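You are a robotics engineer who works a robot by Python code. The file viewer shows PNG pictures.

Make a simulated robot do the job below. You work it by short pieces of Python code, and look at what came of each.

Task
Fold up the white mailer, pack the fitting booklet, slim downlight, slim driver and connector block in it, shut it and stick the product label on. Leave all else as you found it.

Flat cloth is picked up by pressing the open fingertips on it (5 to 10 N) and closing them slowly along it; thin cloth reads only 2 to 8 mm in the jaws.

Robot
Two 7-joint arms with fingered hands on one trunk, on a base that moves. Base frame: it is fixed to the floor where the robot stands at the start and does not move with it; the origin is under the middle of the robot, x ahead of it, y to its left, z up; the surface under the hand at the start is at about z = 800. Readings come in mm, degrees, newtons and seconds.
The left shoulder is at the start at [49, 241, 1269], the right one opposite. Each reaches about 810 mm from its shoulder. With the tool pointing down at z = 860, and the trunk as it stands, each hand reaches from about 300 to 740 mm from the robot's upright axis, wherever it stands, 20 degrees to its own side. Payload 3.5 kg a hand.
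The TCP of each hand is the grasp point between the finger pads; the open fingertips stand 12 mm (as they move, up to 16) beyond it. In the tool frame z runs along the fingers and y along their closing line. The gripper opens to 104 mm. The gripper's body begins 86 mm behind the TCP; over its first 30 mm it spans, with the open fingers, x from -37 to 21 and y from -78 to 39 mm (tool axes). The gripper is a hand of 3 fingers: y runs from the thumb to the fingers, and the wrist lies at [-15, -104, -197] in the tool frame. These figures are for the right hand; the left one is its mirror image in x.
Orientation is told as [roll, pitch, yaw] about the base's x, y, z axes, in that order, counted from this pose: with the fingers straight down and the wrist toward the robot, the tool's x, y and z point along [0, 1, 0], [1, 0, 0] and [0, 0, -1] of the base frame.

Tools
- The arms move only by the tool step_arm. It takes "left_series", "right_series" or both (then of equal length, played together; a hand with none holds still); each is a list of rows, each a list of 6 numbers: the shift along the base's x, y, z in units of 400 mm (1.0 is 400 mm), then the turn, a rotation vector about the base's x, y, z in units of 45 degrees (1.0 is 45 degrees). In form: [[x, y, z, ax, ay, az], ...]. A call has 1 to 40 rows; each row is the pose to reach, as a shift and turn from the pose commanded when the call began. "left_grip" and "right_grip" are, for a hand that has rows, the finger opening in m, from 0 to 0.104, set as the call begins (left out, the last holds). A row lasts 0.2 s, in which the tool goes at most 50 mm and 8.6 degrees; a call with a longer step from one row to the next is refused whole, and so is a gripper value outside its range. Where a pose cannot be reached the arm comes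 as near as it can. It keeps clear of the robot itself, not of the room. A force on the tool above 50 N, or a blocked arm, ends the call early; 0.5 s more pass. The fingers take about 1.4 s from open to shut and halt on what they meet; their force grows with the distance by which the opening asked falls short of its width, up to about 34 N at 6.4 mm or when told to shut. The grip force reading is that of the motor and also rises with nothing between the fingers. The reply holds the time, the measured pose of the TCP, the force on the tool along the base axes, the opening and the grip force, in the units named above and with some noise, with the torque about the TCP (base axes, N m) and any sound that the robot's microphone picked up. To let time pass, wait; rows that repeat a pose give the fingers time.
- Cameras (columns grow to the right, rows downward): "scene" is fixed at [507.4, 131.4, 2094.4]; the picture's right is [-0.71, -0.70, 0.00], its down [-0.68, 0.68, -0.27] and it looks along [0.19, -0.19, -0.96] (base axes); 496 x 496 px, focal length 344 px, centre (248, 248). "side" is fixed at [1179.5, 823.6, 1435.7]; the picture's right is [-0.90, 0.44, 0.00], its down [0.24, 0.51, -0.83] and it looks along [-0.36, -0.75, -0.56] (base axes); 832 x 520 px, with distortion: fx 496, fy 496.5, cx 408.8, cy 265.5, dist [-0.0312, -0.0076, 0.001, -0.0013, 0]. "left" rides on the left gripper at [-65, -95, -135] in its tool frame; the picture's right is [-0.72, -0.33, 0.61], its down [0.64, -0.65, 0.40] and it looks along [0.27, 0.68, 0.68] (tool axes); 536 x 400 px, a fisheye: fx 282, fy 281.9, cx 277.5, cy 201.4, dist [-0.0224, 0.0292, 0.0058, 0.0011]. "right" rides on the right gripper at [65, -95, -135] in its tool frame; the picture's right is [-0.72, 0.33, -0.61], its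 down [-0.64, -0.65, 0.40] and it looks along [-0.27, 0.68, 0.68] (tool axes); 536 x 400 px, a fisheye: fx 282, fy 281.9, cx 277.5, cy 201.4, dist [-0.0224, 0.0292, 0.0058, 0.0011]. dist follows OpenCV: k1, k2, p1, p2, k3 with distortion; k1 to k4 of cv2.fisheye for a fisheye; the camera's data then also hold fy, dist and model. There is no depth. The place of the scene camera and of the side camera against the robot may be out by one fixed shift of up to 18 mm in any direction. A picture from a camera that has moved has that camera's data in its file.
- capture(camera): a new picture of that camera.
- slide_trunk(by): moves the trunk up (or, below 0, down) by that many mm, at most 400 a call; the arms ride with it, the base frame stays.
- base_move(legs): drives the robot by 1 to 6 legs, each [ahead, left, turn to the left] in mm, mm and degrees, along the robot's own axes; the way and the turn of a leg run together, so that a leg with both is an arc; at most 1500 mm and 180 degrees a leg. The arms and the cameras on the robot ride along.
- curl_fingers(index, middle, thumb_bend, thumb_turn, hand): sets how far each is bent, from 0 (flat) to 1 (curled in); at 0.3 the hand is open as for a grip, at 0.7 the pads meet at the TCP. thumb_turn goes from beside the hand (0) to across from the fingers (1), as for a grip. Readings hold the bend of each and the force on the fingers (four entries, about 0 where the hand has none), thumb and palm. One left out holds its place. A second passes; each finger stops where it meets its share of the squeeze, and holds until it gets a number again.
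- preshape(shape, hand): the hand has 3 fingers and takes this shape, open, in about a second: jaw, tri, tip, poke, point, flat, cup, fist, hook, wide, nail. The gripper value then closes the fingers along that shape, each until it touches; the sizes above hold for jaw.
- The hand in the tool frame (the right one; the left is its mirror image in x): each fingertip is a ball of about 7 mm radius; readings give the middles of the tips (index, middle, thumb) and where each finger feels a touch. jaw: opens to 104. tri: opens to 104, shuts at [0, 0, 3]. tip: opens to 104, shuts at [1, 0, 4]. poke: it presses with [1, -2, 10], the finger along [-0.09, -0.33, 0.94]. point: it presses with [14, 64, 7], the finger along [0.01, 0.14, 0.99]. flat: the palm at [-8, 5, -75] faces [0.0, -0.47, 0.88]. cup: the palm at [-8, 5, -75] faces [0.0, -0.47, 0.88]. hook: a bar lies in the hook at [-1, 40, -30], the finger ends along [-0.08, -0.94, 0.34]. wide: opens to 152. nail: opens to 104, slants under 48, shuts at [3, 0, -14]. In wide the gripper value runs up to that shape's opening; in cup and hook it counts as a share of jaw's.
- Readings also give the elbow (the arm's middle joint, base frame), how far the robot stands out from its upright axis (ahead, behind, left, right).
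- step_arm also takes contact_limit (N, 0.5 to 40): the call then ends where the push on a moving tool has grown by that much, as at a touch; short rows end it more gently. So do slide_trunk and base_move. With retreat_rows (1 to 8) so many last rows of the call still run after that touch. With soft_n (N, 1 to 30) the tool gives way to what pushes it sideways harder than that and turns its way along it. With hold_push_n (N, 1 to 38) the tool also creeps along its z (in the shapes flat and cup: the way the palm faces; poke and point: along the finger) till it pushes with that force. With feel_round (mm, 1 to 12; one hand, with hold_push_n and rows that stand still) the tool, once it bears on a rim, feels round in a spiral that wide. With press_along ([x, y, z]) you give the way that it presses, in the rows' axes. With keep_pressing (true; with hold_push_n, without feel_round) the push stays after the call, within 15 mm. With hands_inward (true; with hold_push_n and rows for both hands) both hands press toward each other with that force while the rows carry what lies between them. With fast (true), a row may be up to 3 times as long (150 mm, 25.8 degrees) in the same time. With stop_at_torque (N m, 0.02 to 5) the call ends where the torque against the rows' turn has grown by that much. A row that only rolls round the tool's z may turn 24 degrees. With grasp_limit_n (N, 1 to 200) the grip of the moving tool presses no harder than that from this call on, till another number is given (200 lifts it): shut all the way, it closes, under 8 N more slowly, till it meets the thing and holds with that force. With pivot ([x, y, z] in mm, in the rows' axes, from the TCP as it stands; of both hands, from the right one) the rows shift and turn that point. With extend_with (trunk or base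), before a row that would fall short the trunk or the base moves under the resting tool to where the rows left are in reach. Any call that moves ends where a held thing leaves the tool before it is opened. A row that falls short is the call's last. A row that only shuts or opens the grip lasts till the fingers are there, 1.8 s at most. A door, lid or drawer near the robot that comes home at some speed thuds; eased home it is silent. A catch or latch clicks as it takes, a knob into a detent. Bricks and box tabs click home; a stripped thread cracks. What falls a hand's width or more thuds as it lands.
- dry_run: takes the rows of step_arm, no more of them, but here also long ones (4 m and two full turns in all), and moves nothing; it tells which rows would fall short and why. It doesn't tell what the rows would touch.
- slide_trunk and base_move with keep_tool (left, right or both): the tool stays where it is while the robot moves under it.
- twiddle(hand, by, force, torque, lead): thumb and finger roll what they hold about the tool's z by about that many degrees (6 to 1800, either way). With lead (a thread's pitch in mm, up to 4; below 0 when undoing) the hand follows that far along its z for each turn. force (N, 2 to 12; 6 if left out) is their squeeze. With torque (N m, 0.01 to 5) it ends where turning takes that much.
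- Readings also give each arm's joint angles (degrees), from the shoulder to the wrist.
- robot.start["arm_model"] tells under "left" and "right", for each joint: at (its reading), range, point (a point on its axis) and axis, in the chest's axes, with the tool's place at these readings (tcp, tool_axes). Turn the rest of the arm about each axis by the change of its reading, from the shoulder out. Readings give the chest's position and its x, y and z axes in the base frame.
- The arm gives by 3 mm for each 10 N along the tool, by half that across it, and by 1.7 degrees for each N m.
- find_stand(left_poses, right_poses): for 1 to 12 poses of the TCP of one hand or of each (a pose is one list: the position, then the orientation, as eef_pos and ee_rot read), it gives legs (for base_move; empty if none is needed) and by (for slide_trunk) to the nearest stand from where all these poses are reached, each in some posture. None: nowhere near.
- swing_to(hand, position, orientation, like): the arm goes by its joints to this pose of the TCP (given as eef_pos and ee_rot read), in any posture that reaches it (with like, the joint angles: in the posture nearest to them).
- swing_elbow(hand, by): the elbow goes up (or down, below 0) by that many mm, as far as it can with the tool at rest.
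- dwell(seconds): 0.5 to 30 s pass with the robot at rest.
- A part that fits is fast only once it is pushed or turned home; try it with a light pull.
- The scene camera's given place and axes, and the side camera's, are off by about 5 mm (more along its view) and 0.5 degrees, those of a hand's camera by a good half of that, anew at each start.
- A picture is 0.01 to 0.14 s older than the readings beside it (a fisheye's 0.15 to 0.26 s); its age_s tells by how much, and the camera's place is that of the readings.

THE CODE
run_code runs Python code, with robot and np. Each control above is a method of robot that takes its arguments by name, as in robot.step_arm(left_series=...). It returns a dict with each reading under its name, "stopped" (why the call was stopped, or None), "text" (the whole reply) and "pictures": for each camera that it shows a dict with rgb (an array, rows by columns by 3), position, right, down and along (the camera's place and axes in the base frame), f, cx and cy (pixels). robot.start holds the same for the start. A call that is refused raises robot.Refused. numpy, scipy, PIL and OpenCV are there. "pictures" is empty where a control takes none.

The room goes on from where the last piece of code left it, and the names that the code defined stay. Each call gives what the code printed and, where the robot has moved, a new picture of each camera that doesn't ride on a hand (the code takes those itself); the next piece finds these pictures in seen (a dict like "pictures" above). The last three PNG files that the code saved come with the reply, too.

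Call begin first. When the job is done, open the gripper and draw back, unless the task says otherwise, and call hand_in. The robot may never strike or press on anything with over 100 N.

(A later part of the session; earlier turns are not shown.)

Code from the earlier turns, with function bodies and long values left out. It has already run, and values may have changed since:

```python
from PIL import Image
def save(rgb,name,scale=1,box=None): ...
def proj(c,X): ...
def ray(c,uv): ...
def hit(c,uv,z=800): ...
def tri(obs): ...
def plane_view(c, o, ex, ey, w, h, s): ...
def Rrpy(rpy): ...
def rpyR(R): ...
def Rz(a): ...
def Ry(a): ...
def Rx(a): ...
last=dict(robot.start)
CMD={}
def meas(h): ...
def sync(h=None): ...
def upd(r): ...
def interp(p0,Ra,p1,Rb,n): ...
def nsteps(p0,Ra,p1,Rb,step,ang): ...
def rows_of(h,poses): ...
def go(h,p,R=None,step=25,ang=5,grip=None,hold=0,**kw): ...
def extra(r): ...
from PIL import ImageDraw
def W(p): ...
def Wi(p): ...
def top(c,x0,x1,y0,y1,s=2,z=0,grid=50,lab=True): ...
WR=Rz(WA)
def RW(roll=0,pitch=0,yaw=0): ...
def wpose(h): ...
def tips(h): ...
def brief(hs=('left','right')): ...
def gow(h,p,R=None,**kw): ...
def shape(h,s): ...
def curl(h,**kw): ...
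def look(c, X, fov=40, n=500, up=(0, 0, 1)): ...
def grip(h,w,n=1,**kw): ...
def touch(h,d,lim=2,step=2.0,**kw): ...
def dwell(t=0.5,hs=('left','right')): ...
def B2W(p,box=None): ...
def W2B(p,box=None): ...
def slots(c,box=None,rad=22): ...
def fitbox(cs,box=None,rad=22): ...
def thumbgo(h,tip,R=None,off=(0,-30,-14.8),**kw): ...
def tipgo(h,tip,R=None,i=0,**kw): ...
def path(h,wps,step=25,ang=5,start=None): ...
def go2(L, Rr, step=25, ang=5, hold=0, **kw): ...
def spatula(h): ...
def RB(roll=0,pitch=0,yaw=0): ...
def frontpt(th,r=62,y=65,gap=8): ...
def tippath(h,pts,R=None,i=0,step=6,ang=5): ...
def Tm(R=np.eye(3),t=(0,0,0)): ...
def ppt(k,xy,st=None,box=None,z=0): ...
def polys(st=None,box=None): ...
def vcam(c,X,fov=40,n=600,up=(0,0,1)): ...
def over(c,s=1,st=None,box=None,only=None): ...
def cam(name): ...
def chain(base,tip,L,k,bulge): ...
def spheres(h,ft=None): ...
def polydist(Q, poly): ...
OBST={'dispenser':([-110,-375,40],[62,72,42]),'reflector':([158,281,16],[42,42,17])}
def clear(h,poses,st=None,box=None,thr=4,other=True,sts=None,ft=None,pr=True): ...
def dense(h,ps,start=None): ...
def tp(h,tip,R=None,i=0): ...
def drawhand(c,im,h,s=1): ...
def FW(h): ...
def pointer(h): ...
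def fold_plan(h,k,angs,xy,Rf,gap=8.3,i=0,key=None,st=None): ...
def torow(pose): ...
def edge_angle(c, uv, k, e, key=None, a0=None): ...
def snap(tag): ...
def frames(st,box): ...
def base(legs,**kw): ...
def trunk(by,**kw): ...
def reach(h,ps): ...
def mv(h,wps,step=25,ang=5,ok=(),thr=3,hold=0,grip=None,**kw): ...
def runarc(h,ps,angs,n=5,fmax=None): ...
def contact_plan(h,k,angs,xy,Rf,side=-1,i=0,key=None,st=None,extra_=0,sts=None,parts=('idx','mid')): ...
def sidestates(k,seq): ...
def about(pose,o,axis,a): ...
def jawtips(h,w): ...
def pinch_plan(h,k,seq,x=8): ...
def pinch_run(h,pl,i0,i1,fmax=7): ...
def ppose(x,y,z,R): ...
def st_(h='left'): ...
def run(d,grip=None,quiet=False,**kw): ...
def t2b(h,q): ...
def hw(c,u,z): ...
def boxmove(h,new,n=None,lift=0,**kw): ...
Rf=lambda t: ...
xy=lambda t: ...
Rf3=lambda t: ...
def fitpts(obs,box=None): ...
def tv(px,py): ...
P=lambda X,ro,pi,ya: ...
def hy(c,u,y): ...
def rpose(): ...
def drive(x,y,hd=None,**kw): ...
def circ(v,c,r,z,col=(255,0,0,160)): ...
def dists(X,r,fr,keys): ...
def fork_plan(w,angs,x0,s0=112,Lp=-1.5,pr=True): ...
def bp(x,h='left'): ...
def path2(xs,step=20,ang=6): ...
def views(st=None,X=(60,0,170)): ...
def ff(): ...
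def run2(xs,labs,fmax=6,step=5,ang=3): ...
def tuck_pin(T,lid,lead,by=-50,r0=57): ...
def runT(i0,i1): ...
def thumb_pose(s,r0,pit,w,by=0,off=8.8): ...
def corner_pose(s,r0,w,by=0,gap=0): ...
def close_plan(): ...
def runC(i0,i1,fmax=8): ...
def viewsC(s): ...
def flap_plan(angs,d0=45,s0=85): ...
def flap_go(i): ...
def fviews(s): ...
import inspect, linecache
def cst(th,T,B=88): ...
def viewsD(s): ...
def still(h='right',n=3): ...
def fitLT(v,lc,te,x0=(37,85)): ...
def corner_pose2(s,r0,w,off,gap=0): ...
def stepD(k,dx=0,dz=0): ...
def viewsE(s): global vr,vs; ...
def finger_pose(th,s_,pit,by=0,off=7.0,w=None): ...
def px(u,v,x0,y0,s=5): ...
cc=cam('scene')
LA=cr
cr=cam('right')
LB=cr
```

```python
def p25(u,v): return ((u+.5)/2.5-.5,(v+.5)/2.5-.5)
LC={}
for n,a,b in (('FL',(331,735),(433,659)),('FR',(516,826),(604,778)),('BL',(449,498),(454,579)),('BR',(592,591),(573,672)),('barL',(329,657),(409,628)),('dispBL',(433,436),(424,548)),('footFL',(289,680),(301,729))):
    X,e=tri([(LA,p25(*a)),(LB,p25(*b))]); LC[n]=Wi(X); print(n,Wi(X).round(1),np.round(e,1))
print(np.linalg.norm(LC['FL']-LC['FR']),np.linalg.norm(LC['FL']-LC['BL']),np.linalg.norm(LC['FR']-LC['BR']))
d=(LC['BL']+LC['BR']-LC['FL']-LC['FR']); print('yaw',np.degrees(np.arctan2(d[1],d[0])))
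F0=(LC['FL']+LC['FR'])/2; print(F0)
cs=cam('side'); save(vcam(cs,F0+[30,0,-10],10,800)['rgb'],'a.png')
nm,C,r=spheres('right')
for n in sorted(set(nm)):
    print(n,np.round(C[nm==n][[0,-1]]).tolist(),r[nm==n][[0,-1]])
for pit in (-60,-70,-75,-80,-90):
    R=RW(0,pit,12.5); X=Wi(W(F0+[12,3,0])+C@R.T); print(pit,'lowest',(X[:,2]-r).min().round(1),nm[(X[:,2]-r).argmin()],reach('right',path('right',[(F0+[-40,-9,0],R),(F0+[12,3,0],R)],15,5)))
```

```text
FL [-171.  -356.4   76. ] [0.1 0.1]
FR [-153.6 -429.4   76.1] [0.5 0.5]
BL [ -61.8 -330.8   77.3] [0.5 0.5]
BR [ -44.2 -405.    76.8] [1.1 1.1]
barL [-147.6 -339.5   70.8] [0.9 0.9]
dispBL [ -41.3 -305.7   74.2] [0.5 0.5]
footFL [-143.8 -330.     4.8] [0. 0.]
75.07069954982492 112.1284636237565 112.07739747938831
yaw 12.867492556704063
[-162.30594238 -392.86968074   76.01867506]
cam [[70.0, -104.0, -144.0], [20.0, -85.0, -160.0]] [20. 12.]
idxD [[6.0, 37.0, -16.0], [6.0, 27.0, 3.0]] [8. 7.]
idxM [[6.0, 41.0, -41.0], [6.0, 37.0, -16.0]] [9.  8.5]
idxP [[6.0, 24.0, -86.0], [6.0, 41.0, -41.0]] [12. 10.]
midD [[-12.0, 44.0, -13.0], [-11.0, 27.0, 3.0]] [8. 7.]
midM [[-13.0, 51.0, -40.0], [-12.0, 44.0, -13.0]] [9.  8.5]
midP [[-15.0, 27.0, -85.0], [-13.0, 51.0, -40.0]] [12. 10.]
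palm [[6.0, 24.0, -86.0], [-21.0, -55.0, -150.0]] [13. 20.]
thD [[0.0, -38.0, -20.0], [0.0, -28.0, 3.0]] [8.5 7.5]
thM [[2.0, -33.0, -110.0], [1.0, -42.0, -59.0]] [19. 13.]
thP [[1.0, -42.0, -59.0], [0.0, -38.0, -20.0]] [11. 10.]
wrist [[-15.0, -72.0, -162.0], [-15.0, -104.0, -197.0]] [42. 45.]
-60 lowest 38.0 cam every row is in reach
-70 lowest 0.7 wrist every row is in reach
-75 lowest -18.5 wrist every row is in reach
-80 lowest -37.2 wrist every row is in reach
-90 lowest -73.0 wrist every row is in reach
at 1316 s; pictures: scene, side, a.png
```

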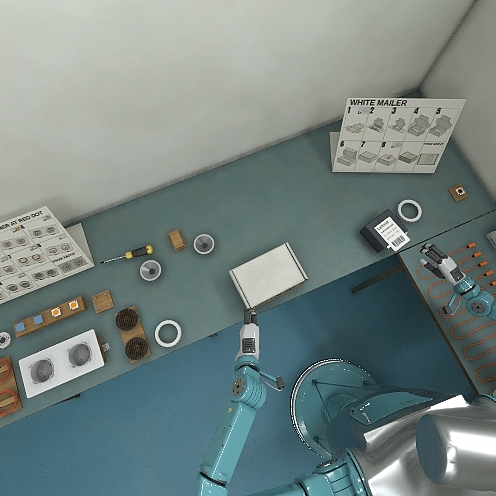

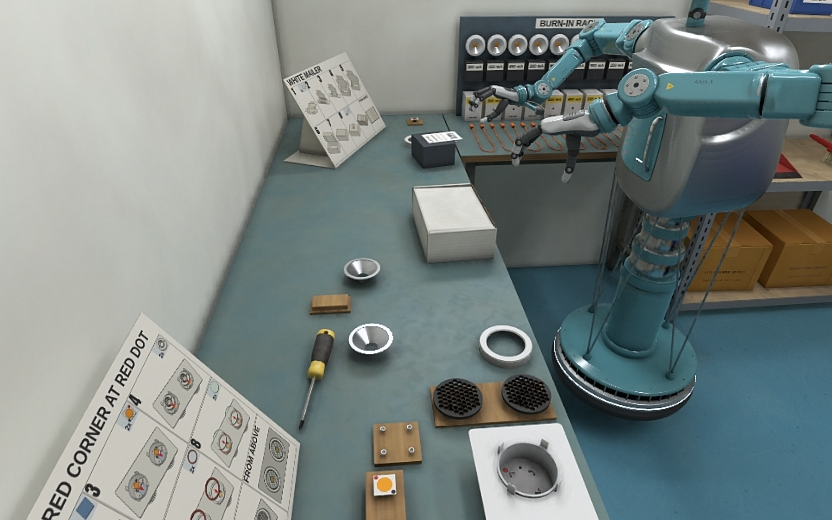

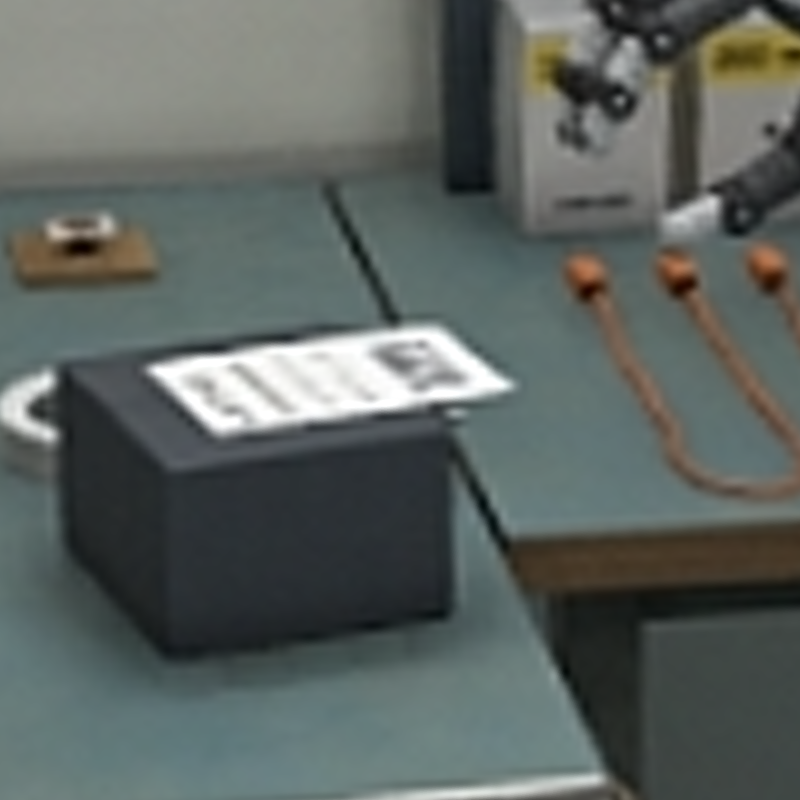

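```python
LY=12.9; lu=np.array([np.cos(np.radians(LY)),np.sin(np.radians(LY)),0]); lv=np.array([-lu[1],lu[0],0])
OBST['dispenser']=([-75,-368,37],[55,62,37])
Rl=RW(0,-64,LY)
def lab_pose(depth,z=75.3,side=0,R=None):
    R=Rl if R is None else R
    P=F0+lu*depth+lv*side; P[2]=z; return (P-WR.T@R@np.array([0,0,3.5]),R)
mv('right',[lab_pose(-45,100),lab_pose(-25,77)],step=12,hold=3,grip=28,thr=6)
print(Wi(np.array(last['right_elbow'])),last['right_joint angles'])
cr=cam('right'); LD=cr; cs=cam('side')
v=vcam(cr,F0,60,900); I=Image.fromarray(v['rgb']); d=ImageDraw.Draw(I)
for n in ('FL','FR','BL','BR'):
    u=proj(v,W(LC[n])).ravel(); d.ellipse([u[0]-3,u[1]-3,u[0]+3,u[1]+3],outline=(255,0,0))
for t in tips('right'):
    u=proj(v,W(np.array(t))).ravel(); d.ellipse([u[0]-3,u[1]-3,u[0]+3,u[1]+3],outline=(0,255,0))
save(np.hstack([np.array(I),vcam(cs,F0+[-110,-20,0],18,900)['rgb']]),'a.png')
```

```text
right [-189.4, -399.0, 77.7] [0.1, -64.0, 12.9] F [-0.1, 0.2, 0.9] w 27.0 ff [0.0, 0.0, 0.0, 0.0, 0.0, 0.0] tips [[-178.5, -391.0, 93.9], [-174.0, -406.2, 94.6], [-195.9, -400.2, 57.3]]
[-597.00972639 -543.76090531  252.1       ] [40.7, 66.0, -77.1, 91.9, -97.6, -51.9, 164.0]
at 1318 s; pictures: scene, side, a.png
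```

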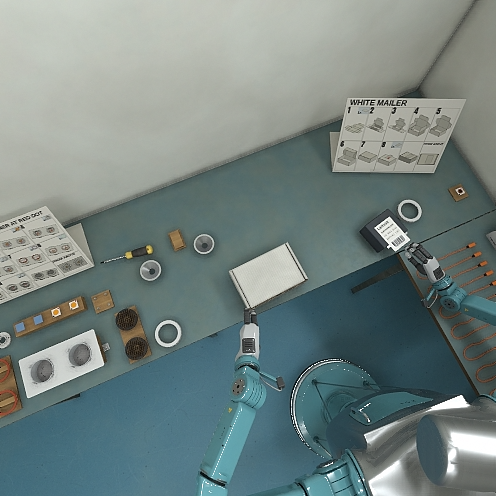

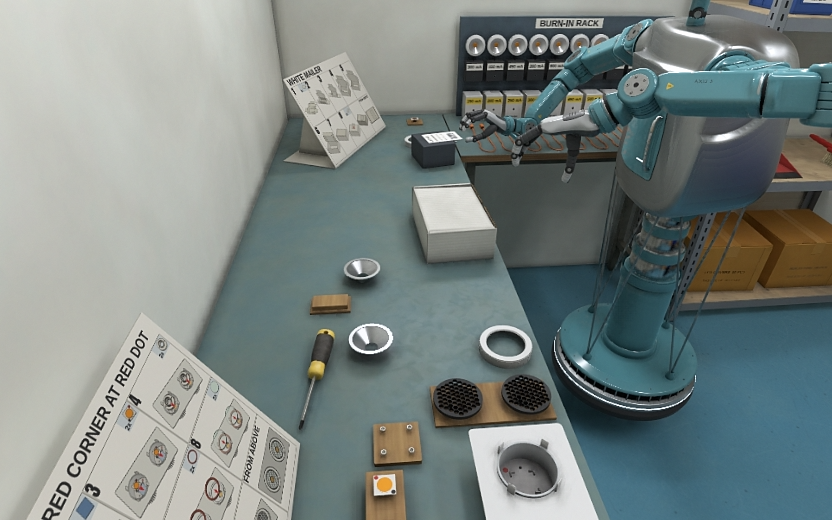

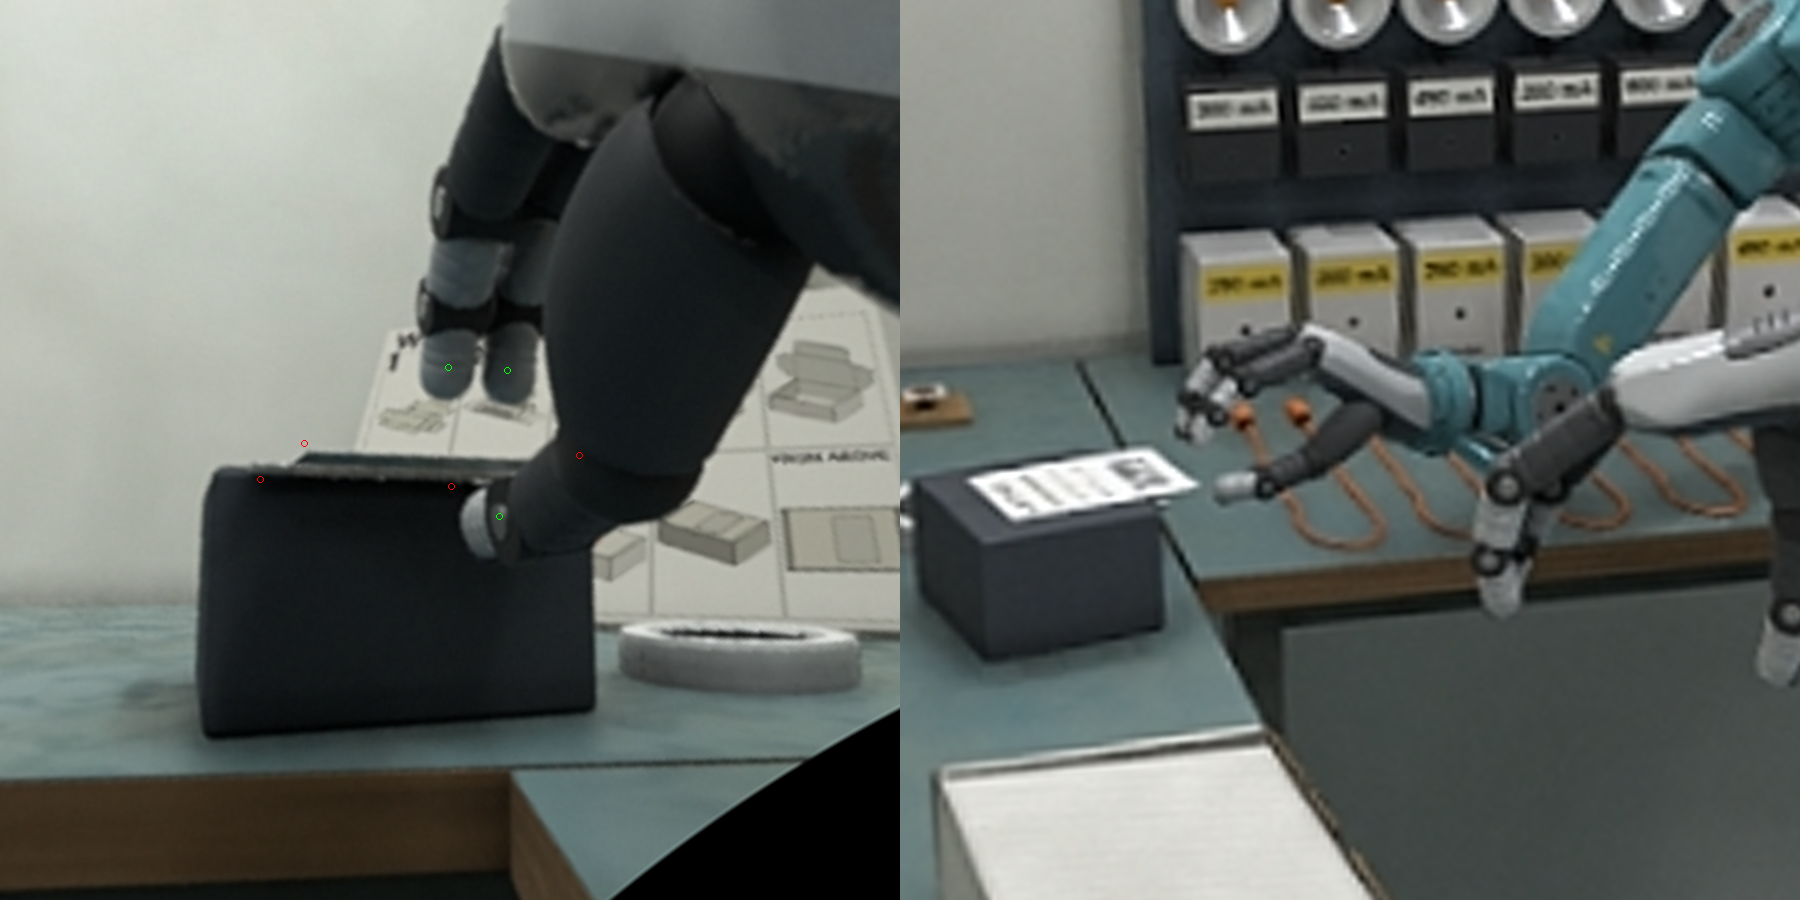

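```python
def labview(name='a.png',X=None):
    cr=cam('right'); cs=cam('side'); X=Wi(meas('right')[0]) if X is None else X
    save(np.hstack([vcam(cr,X+lu*20,55,900)['rgb'],vcam(cs,X+lu*15,9,900)['rgb']]),name)
p,R=lab_pose(14.5,74.7)
r=go('right',W(p),R,step=5,hold=2,contact_limit=3); print(FW('right'))
labview('a.png')
r=grip('right',10,3,grasp_limit_n=7); print(FW('right'),ff(),last['right_opening'] if 'right_opening' in last else '')
labview('b.png')
brief(['right'])
```

```text
right [-150.3, -390.9, 75.6] [0.1, -64.0, 12.9] F [-0.6, 0.4, -0.6] w 27.0 ff [0.0, 0.1, 0.0, 0.0, 0.0, 0.1] tips [[-139.5, -382.9, 91.8], [-134.9, -398.0, 92.5], [-156.8, -392.1, 55.2]]
[-0.6  0.4 -0.6]
[-0.  -0.2  0.3] l[0.0, 0.0, 0.1] r[0.0, 0.0, 0.0] 
  right [-150.5, -391.1, 75.5] [0.1, -64.0, 12.9] F [-0.0, -0.2, 0.3] w 7.9 ff [0.0, 0.0, 0.1, 0.1, 0.0, 0.0] tips [[-143.2, -384.0, 85.0], [-139.4, -399.5, 84.7], [-153.9, -391.3, 61.8]]
at 1322 s; pictures: scene, side, a.png, b.png
```

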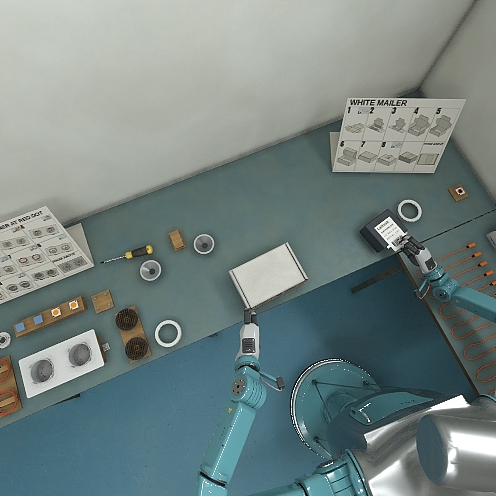

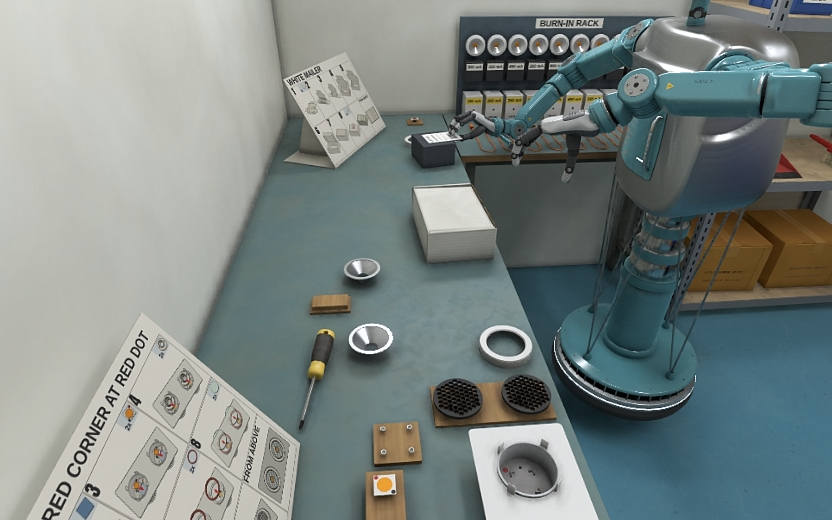

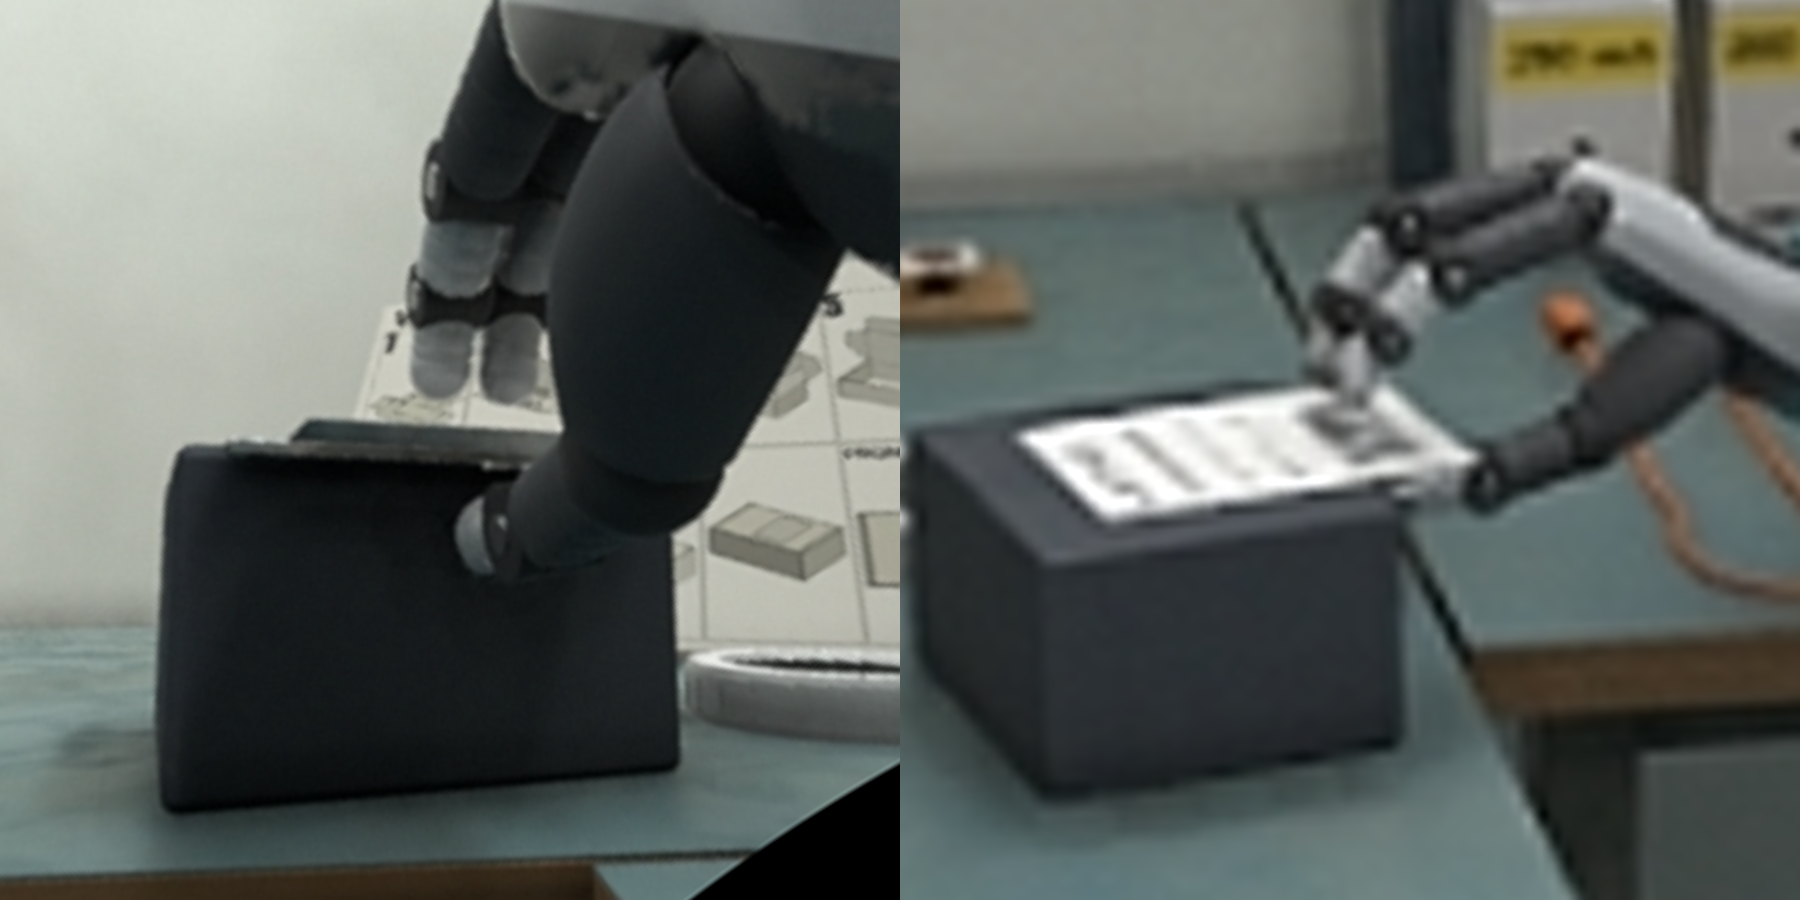

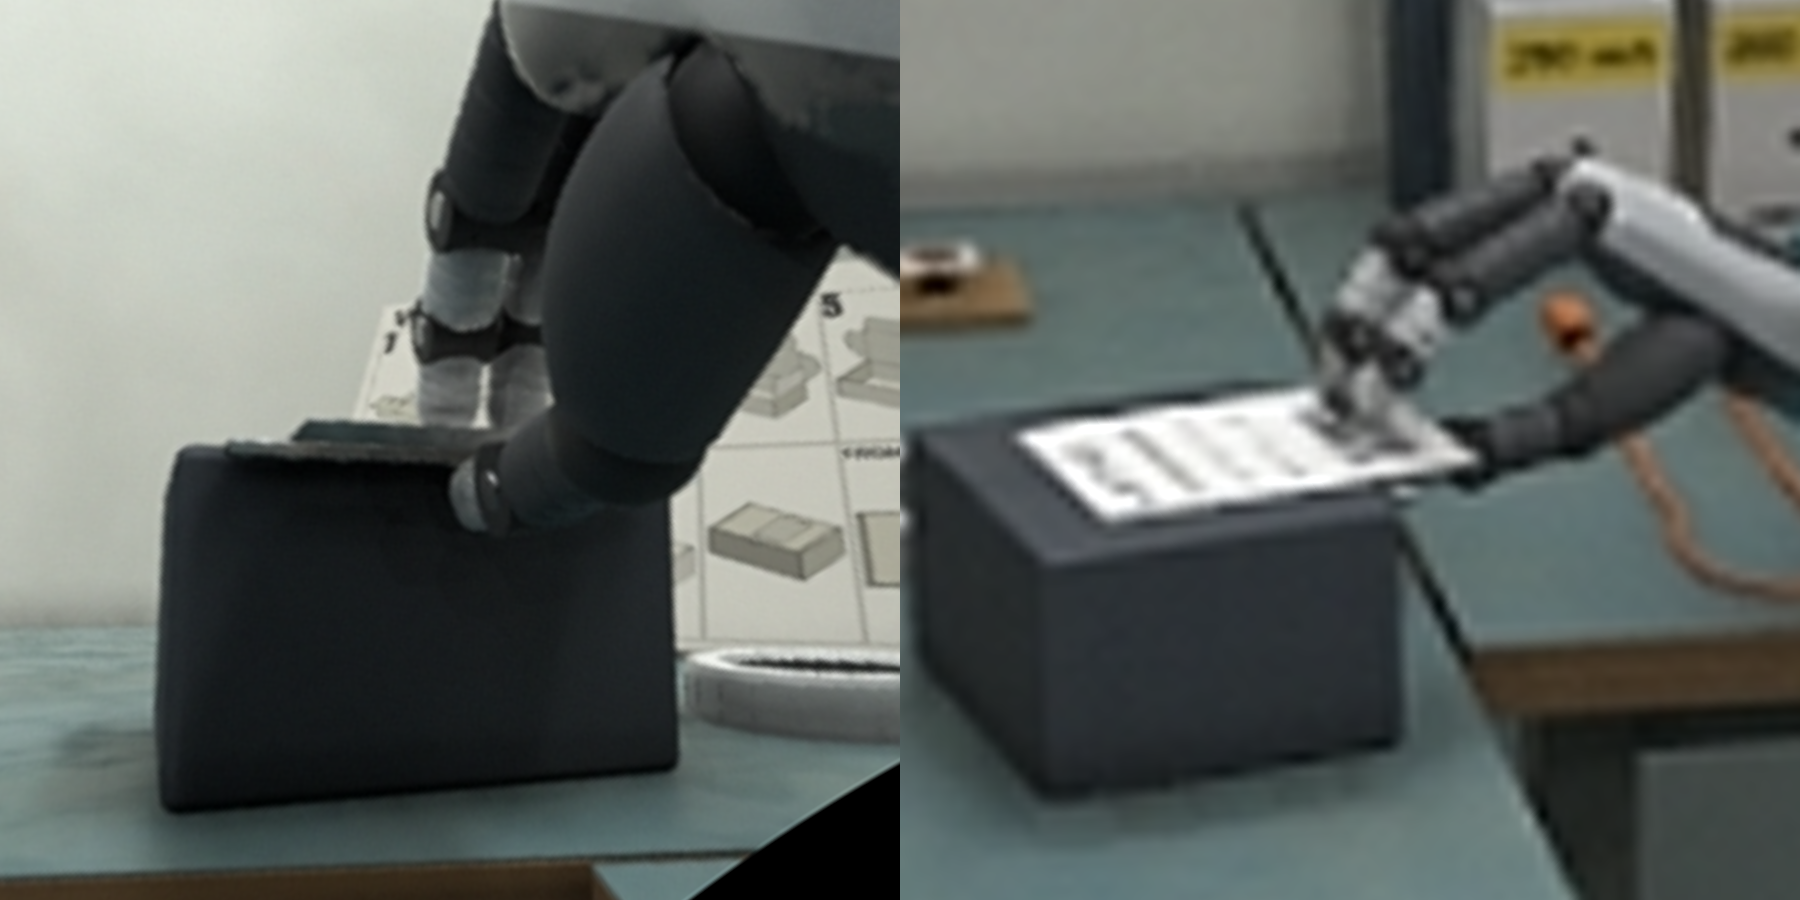

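```python
p,R=lab_pose(16.5,75.2)
r=go('right',W(p),R,step=2,hold=1,quiet=True)
r=grip('right',0,6,grasp_limit_n=7); brief(['right']); print(r['stopped']); print(last['text'][:900])
labview('b.png')
```

```text
right [-147.2, -389.3, 77.0] [-0.1, -64.3, 12.7] F [0.4, 0.7, 1.4] w 0.0 ff [6.8, 2.1, 0.1, 0.1, 6.7, 0.0] tips [[-142.1, -382.8, 80.6], [-138.6, -399.4, 82.4], [-148.2, -388.8, 70.0]]
None
time: 1323.9
left_eef_pos: [522.3, 91.6, 1030.4]
left_ee_rot: [-0.1, -15.0, -42.7]
left_ft_force: [-0.1, 0.4, -0.4]
left_mean force: [-0.04, -0.14, 0.01]
left_wrist_torque: [0.0, 0.04, 0.02]
left_grip_width: 89.6
left_gripper_force: 0.1
left_shape: jaw
left_bend: [0.35, 0.36, 0.36, 0.98]
left_finger forces: [0.0, 0.0, 0.0, 0.0, 0.0, 0.0]
left_fingertips: [[-6.5, 51.5, 3.7], [11.1, 52.6, 3.7], [-0.4, -53.4, 2.8]]
left_joint angles: [-3.1, 103.8, 9.1, 131.9, 61.3, -35.8, 48.5]
left_elbow: [295.4, 452.8, 1243.6]
right_eef_pos: [360.6, -525.4, 877.0]
right_ee_rot: [-0.1, -64.3, -8.9]
right_ft_force: [0.6, 0.5, 1.4]
right_mean force: [0.18, -0.08, 0.82]
right_wrist_torque: [-0.03, -0.15, 0.03]
right_grip_width: 0.0
right_gripper_force: 7.3
right_shape: jaw
right_bend: [0.69, 0.7, 0.7, 1.0]
right_finger forces: [6.8, 2.1, 0.1, 0.1, 6.7, 0.0]
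right_fingertips: [[5.2, 6.0, 4.2], [-11.7, 7.5, 3.2
at 1324 s; pictures: scene, side, b.png
```

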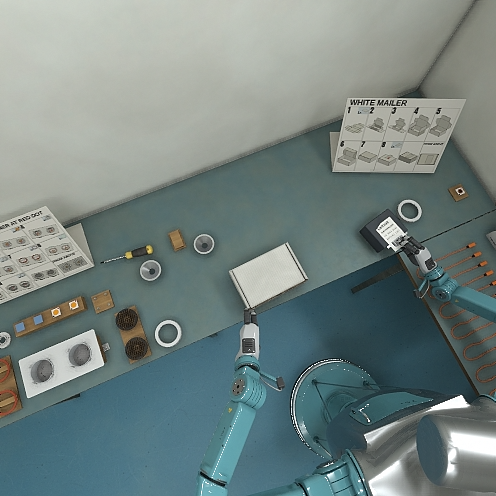

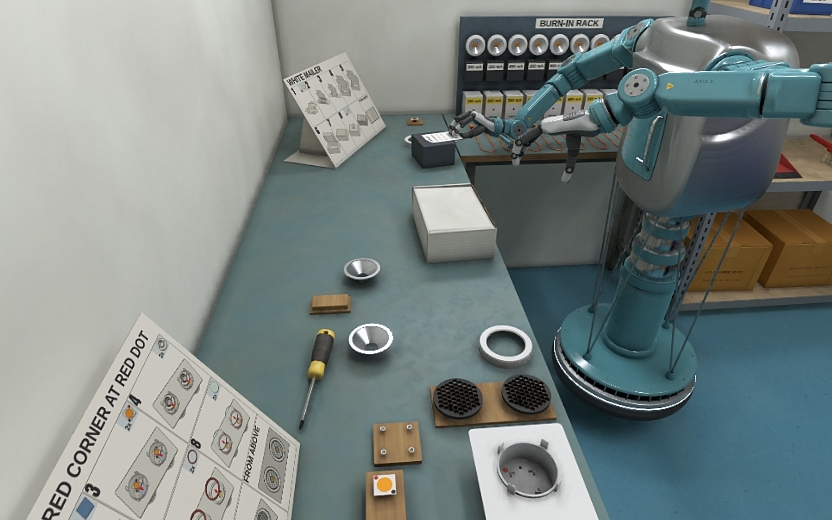

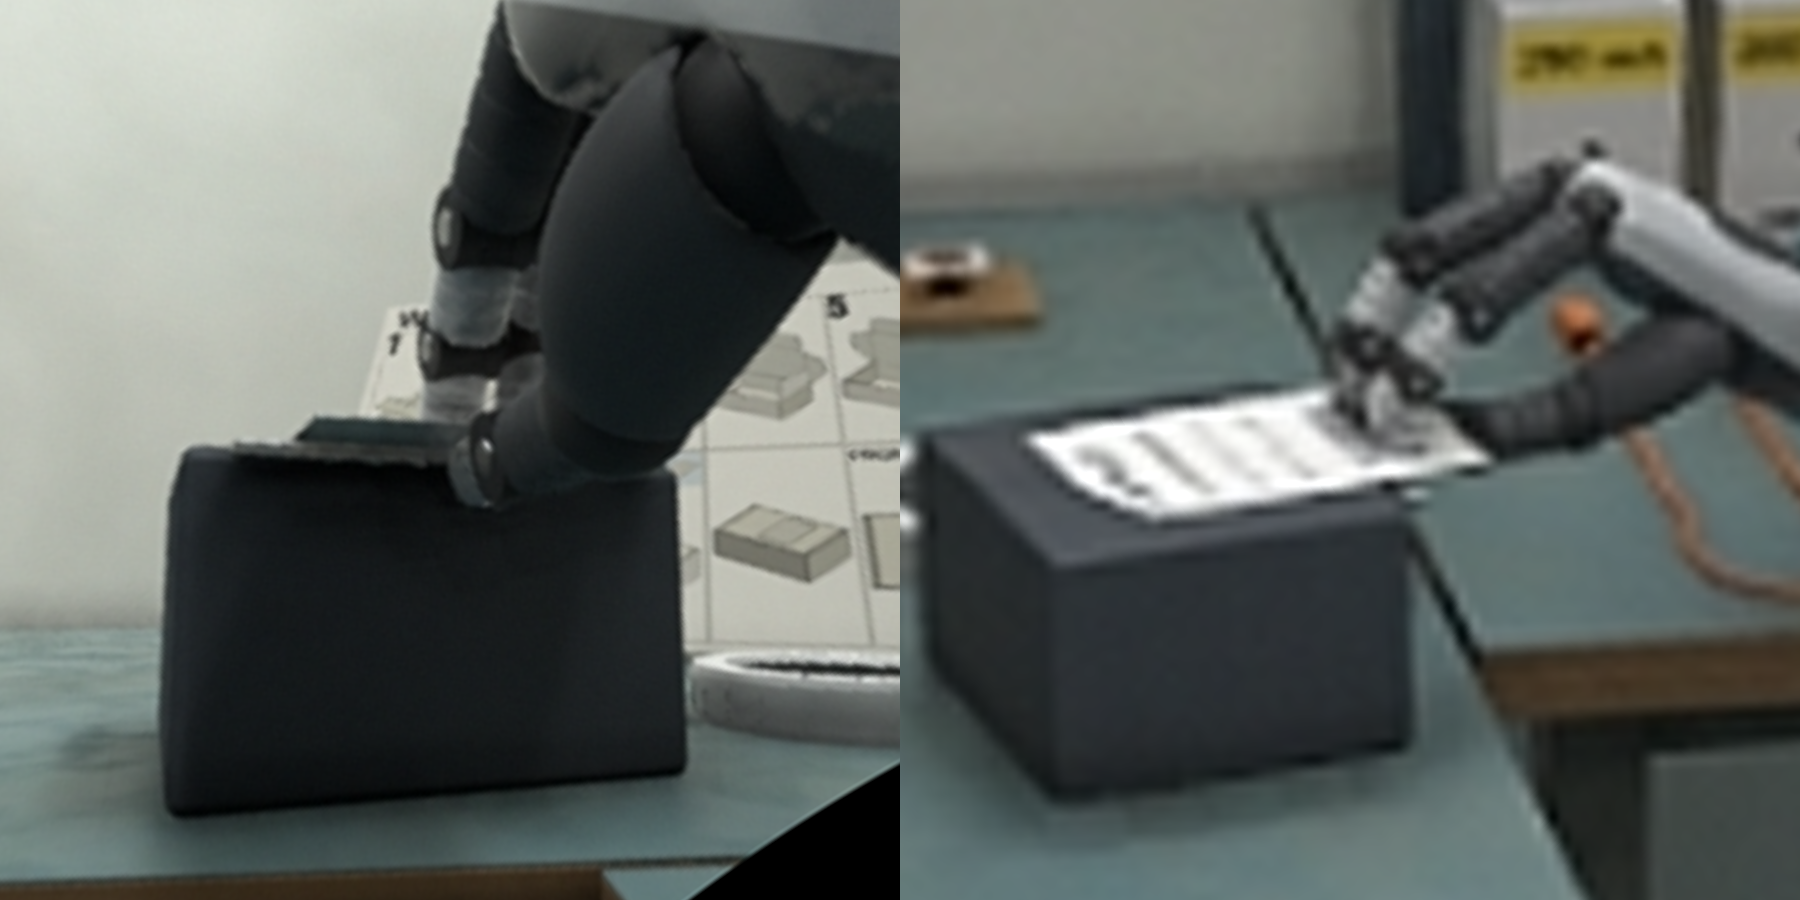

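```python
p,R=CMD['right']
for dz in (4,4,4):
    p=p+[0,0,dz]; r=go('right',p,R,step=2,hold=2,quiet=True); print(dz,FW('right'),last['right_mean force'],last['right_wrist_torque'],ff(),r['stopped'])
    if r['stopped'] or np.linalg.norm(FW('right'))>6: break
labview('b.png')
```

```text
4 [-0.2  0.1  0.6] [0.4, -0.15, 0.67] [0.0, -0.09, 0.03] l[0.1, 0.0, 0.0] r[5.6, 1.5, 6.4] None
4 [ 0.6 -0.2  0.5] [-0.07, -0.13, 0.88] [0.03, -0.05, 0.01] l[0.0, 0.0, 0.1] r[5.1, 1.3, 5.8] None
4 [-0.6  0.9  0.1] [0.18, 0.17, 0.11] [0.03, -0.03, -0.03] l[0.0, 0.0, 0.1] r[4.6, 1.1, 5.3] None
at 1327 s; pictures: scene, side, b.png
```

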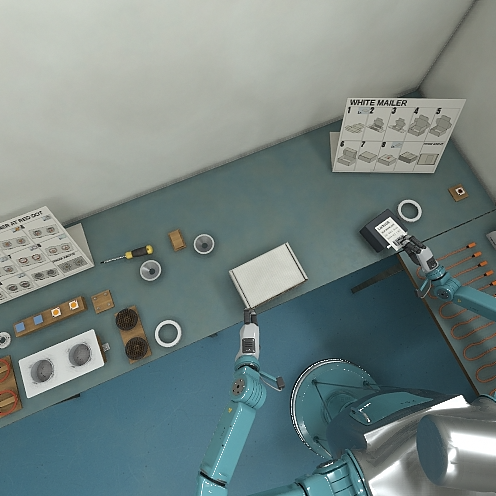

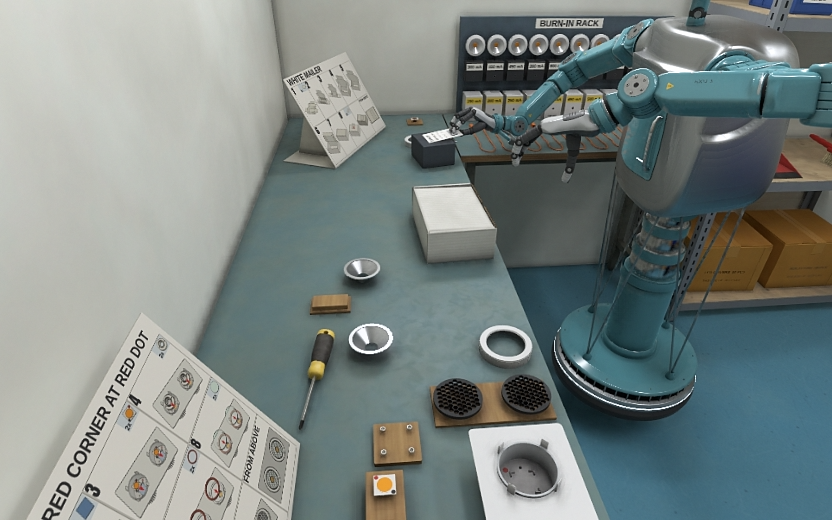

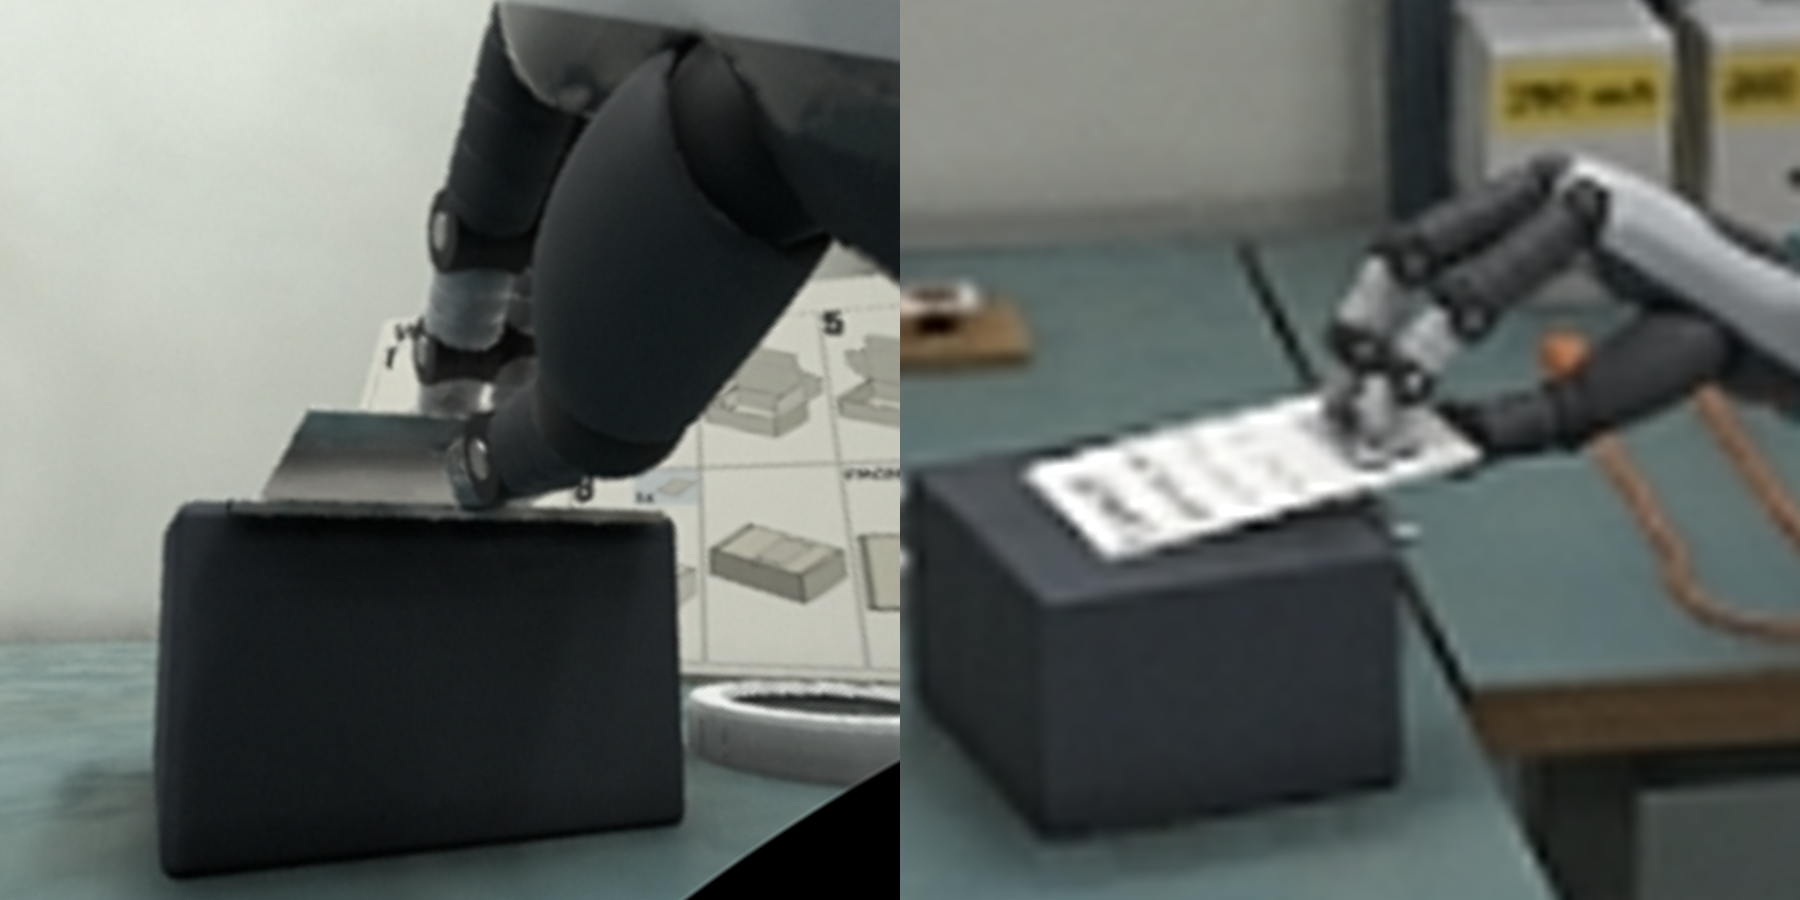

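```python
p,R=CMD['right']
for dz,dx in ((10,1),(10,2.5),(10,3.5),(15,0),(25,0)):
    p=p+[0,0,dz]+WR@lu*dx; r=go('right',p,R,step=4,hold=2,quiet=True); print(dz,last['right_mean force'],last['right_wrist_torque'],ff(),last['right_fingertips'],r['stopped'])
    if r['stopped'] or np.linalg.norm(FW('right'))>6: break
labview('b.png')
```

```text
10 [0.61, 0.2, 0.27] [-0.03, -0.04, -0.03] l[0.0, 0.0, 0.0] r[3.9, 1.2, 5.1] [[6.2, 6.1, 4.6], [-10.6, 7.2, 3.0], [0.7, -6.7, 2.2]] None
10 [-0.18, 0.1, -0.02] [-0.02, -0.03, -0.01] l[0.0, 0.0, 0.0] r[3.6, 1.4, 4.9] [[6.2, 6.1, 4.6], [-10.6, 7.2, 3.0], [0.7, -6.7, 2.2]] None
10 [0.02, -0.07, 0.08] [-0.02, 0.03, -0.02] l[0.2, 0.0, 0.0] r[3.5, 1.5, 5.0] [[6.2, 6.1, 4.6], [-10.6, 7.2, 3.0], [0.7, -6.7, 2.2]] None
15 [0.18, -0.26, -0.26] [0.0, -0.02, -0.02] l[0.0, 0.0, 0.0] r[3.4, 1.6, 5.0] [[6.2, 6.1, 4.6], [-10.6, 7.2, 3.0], [0.2, -5.2, 3.0]] None
25 [0.0, -0.27, 0.23] [0.0, 0.02, -0.03] l[0.0, 0.0, 0.0] r[3.5, 1.6, 5.0] [[6.2, 6.1, 4.6], [-10.6, 7.2, 3.0], [0.2, -5.2, 3.0]] None
at 1333 s; pictures: scene, side, b.png
```

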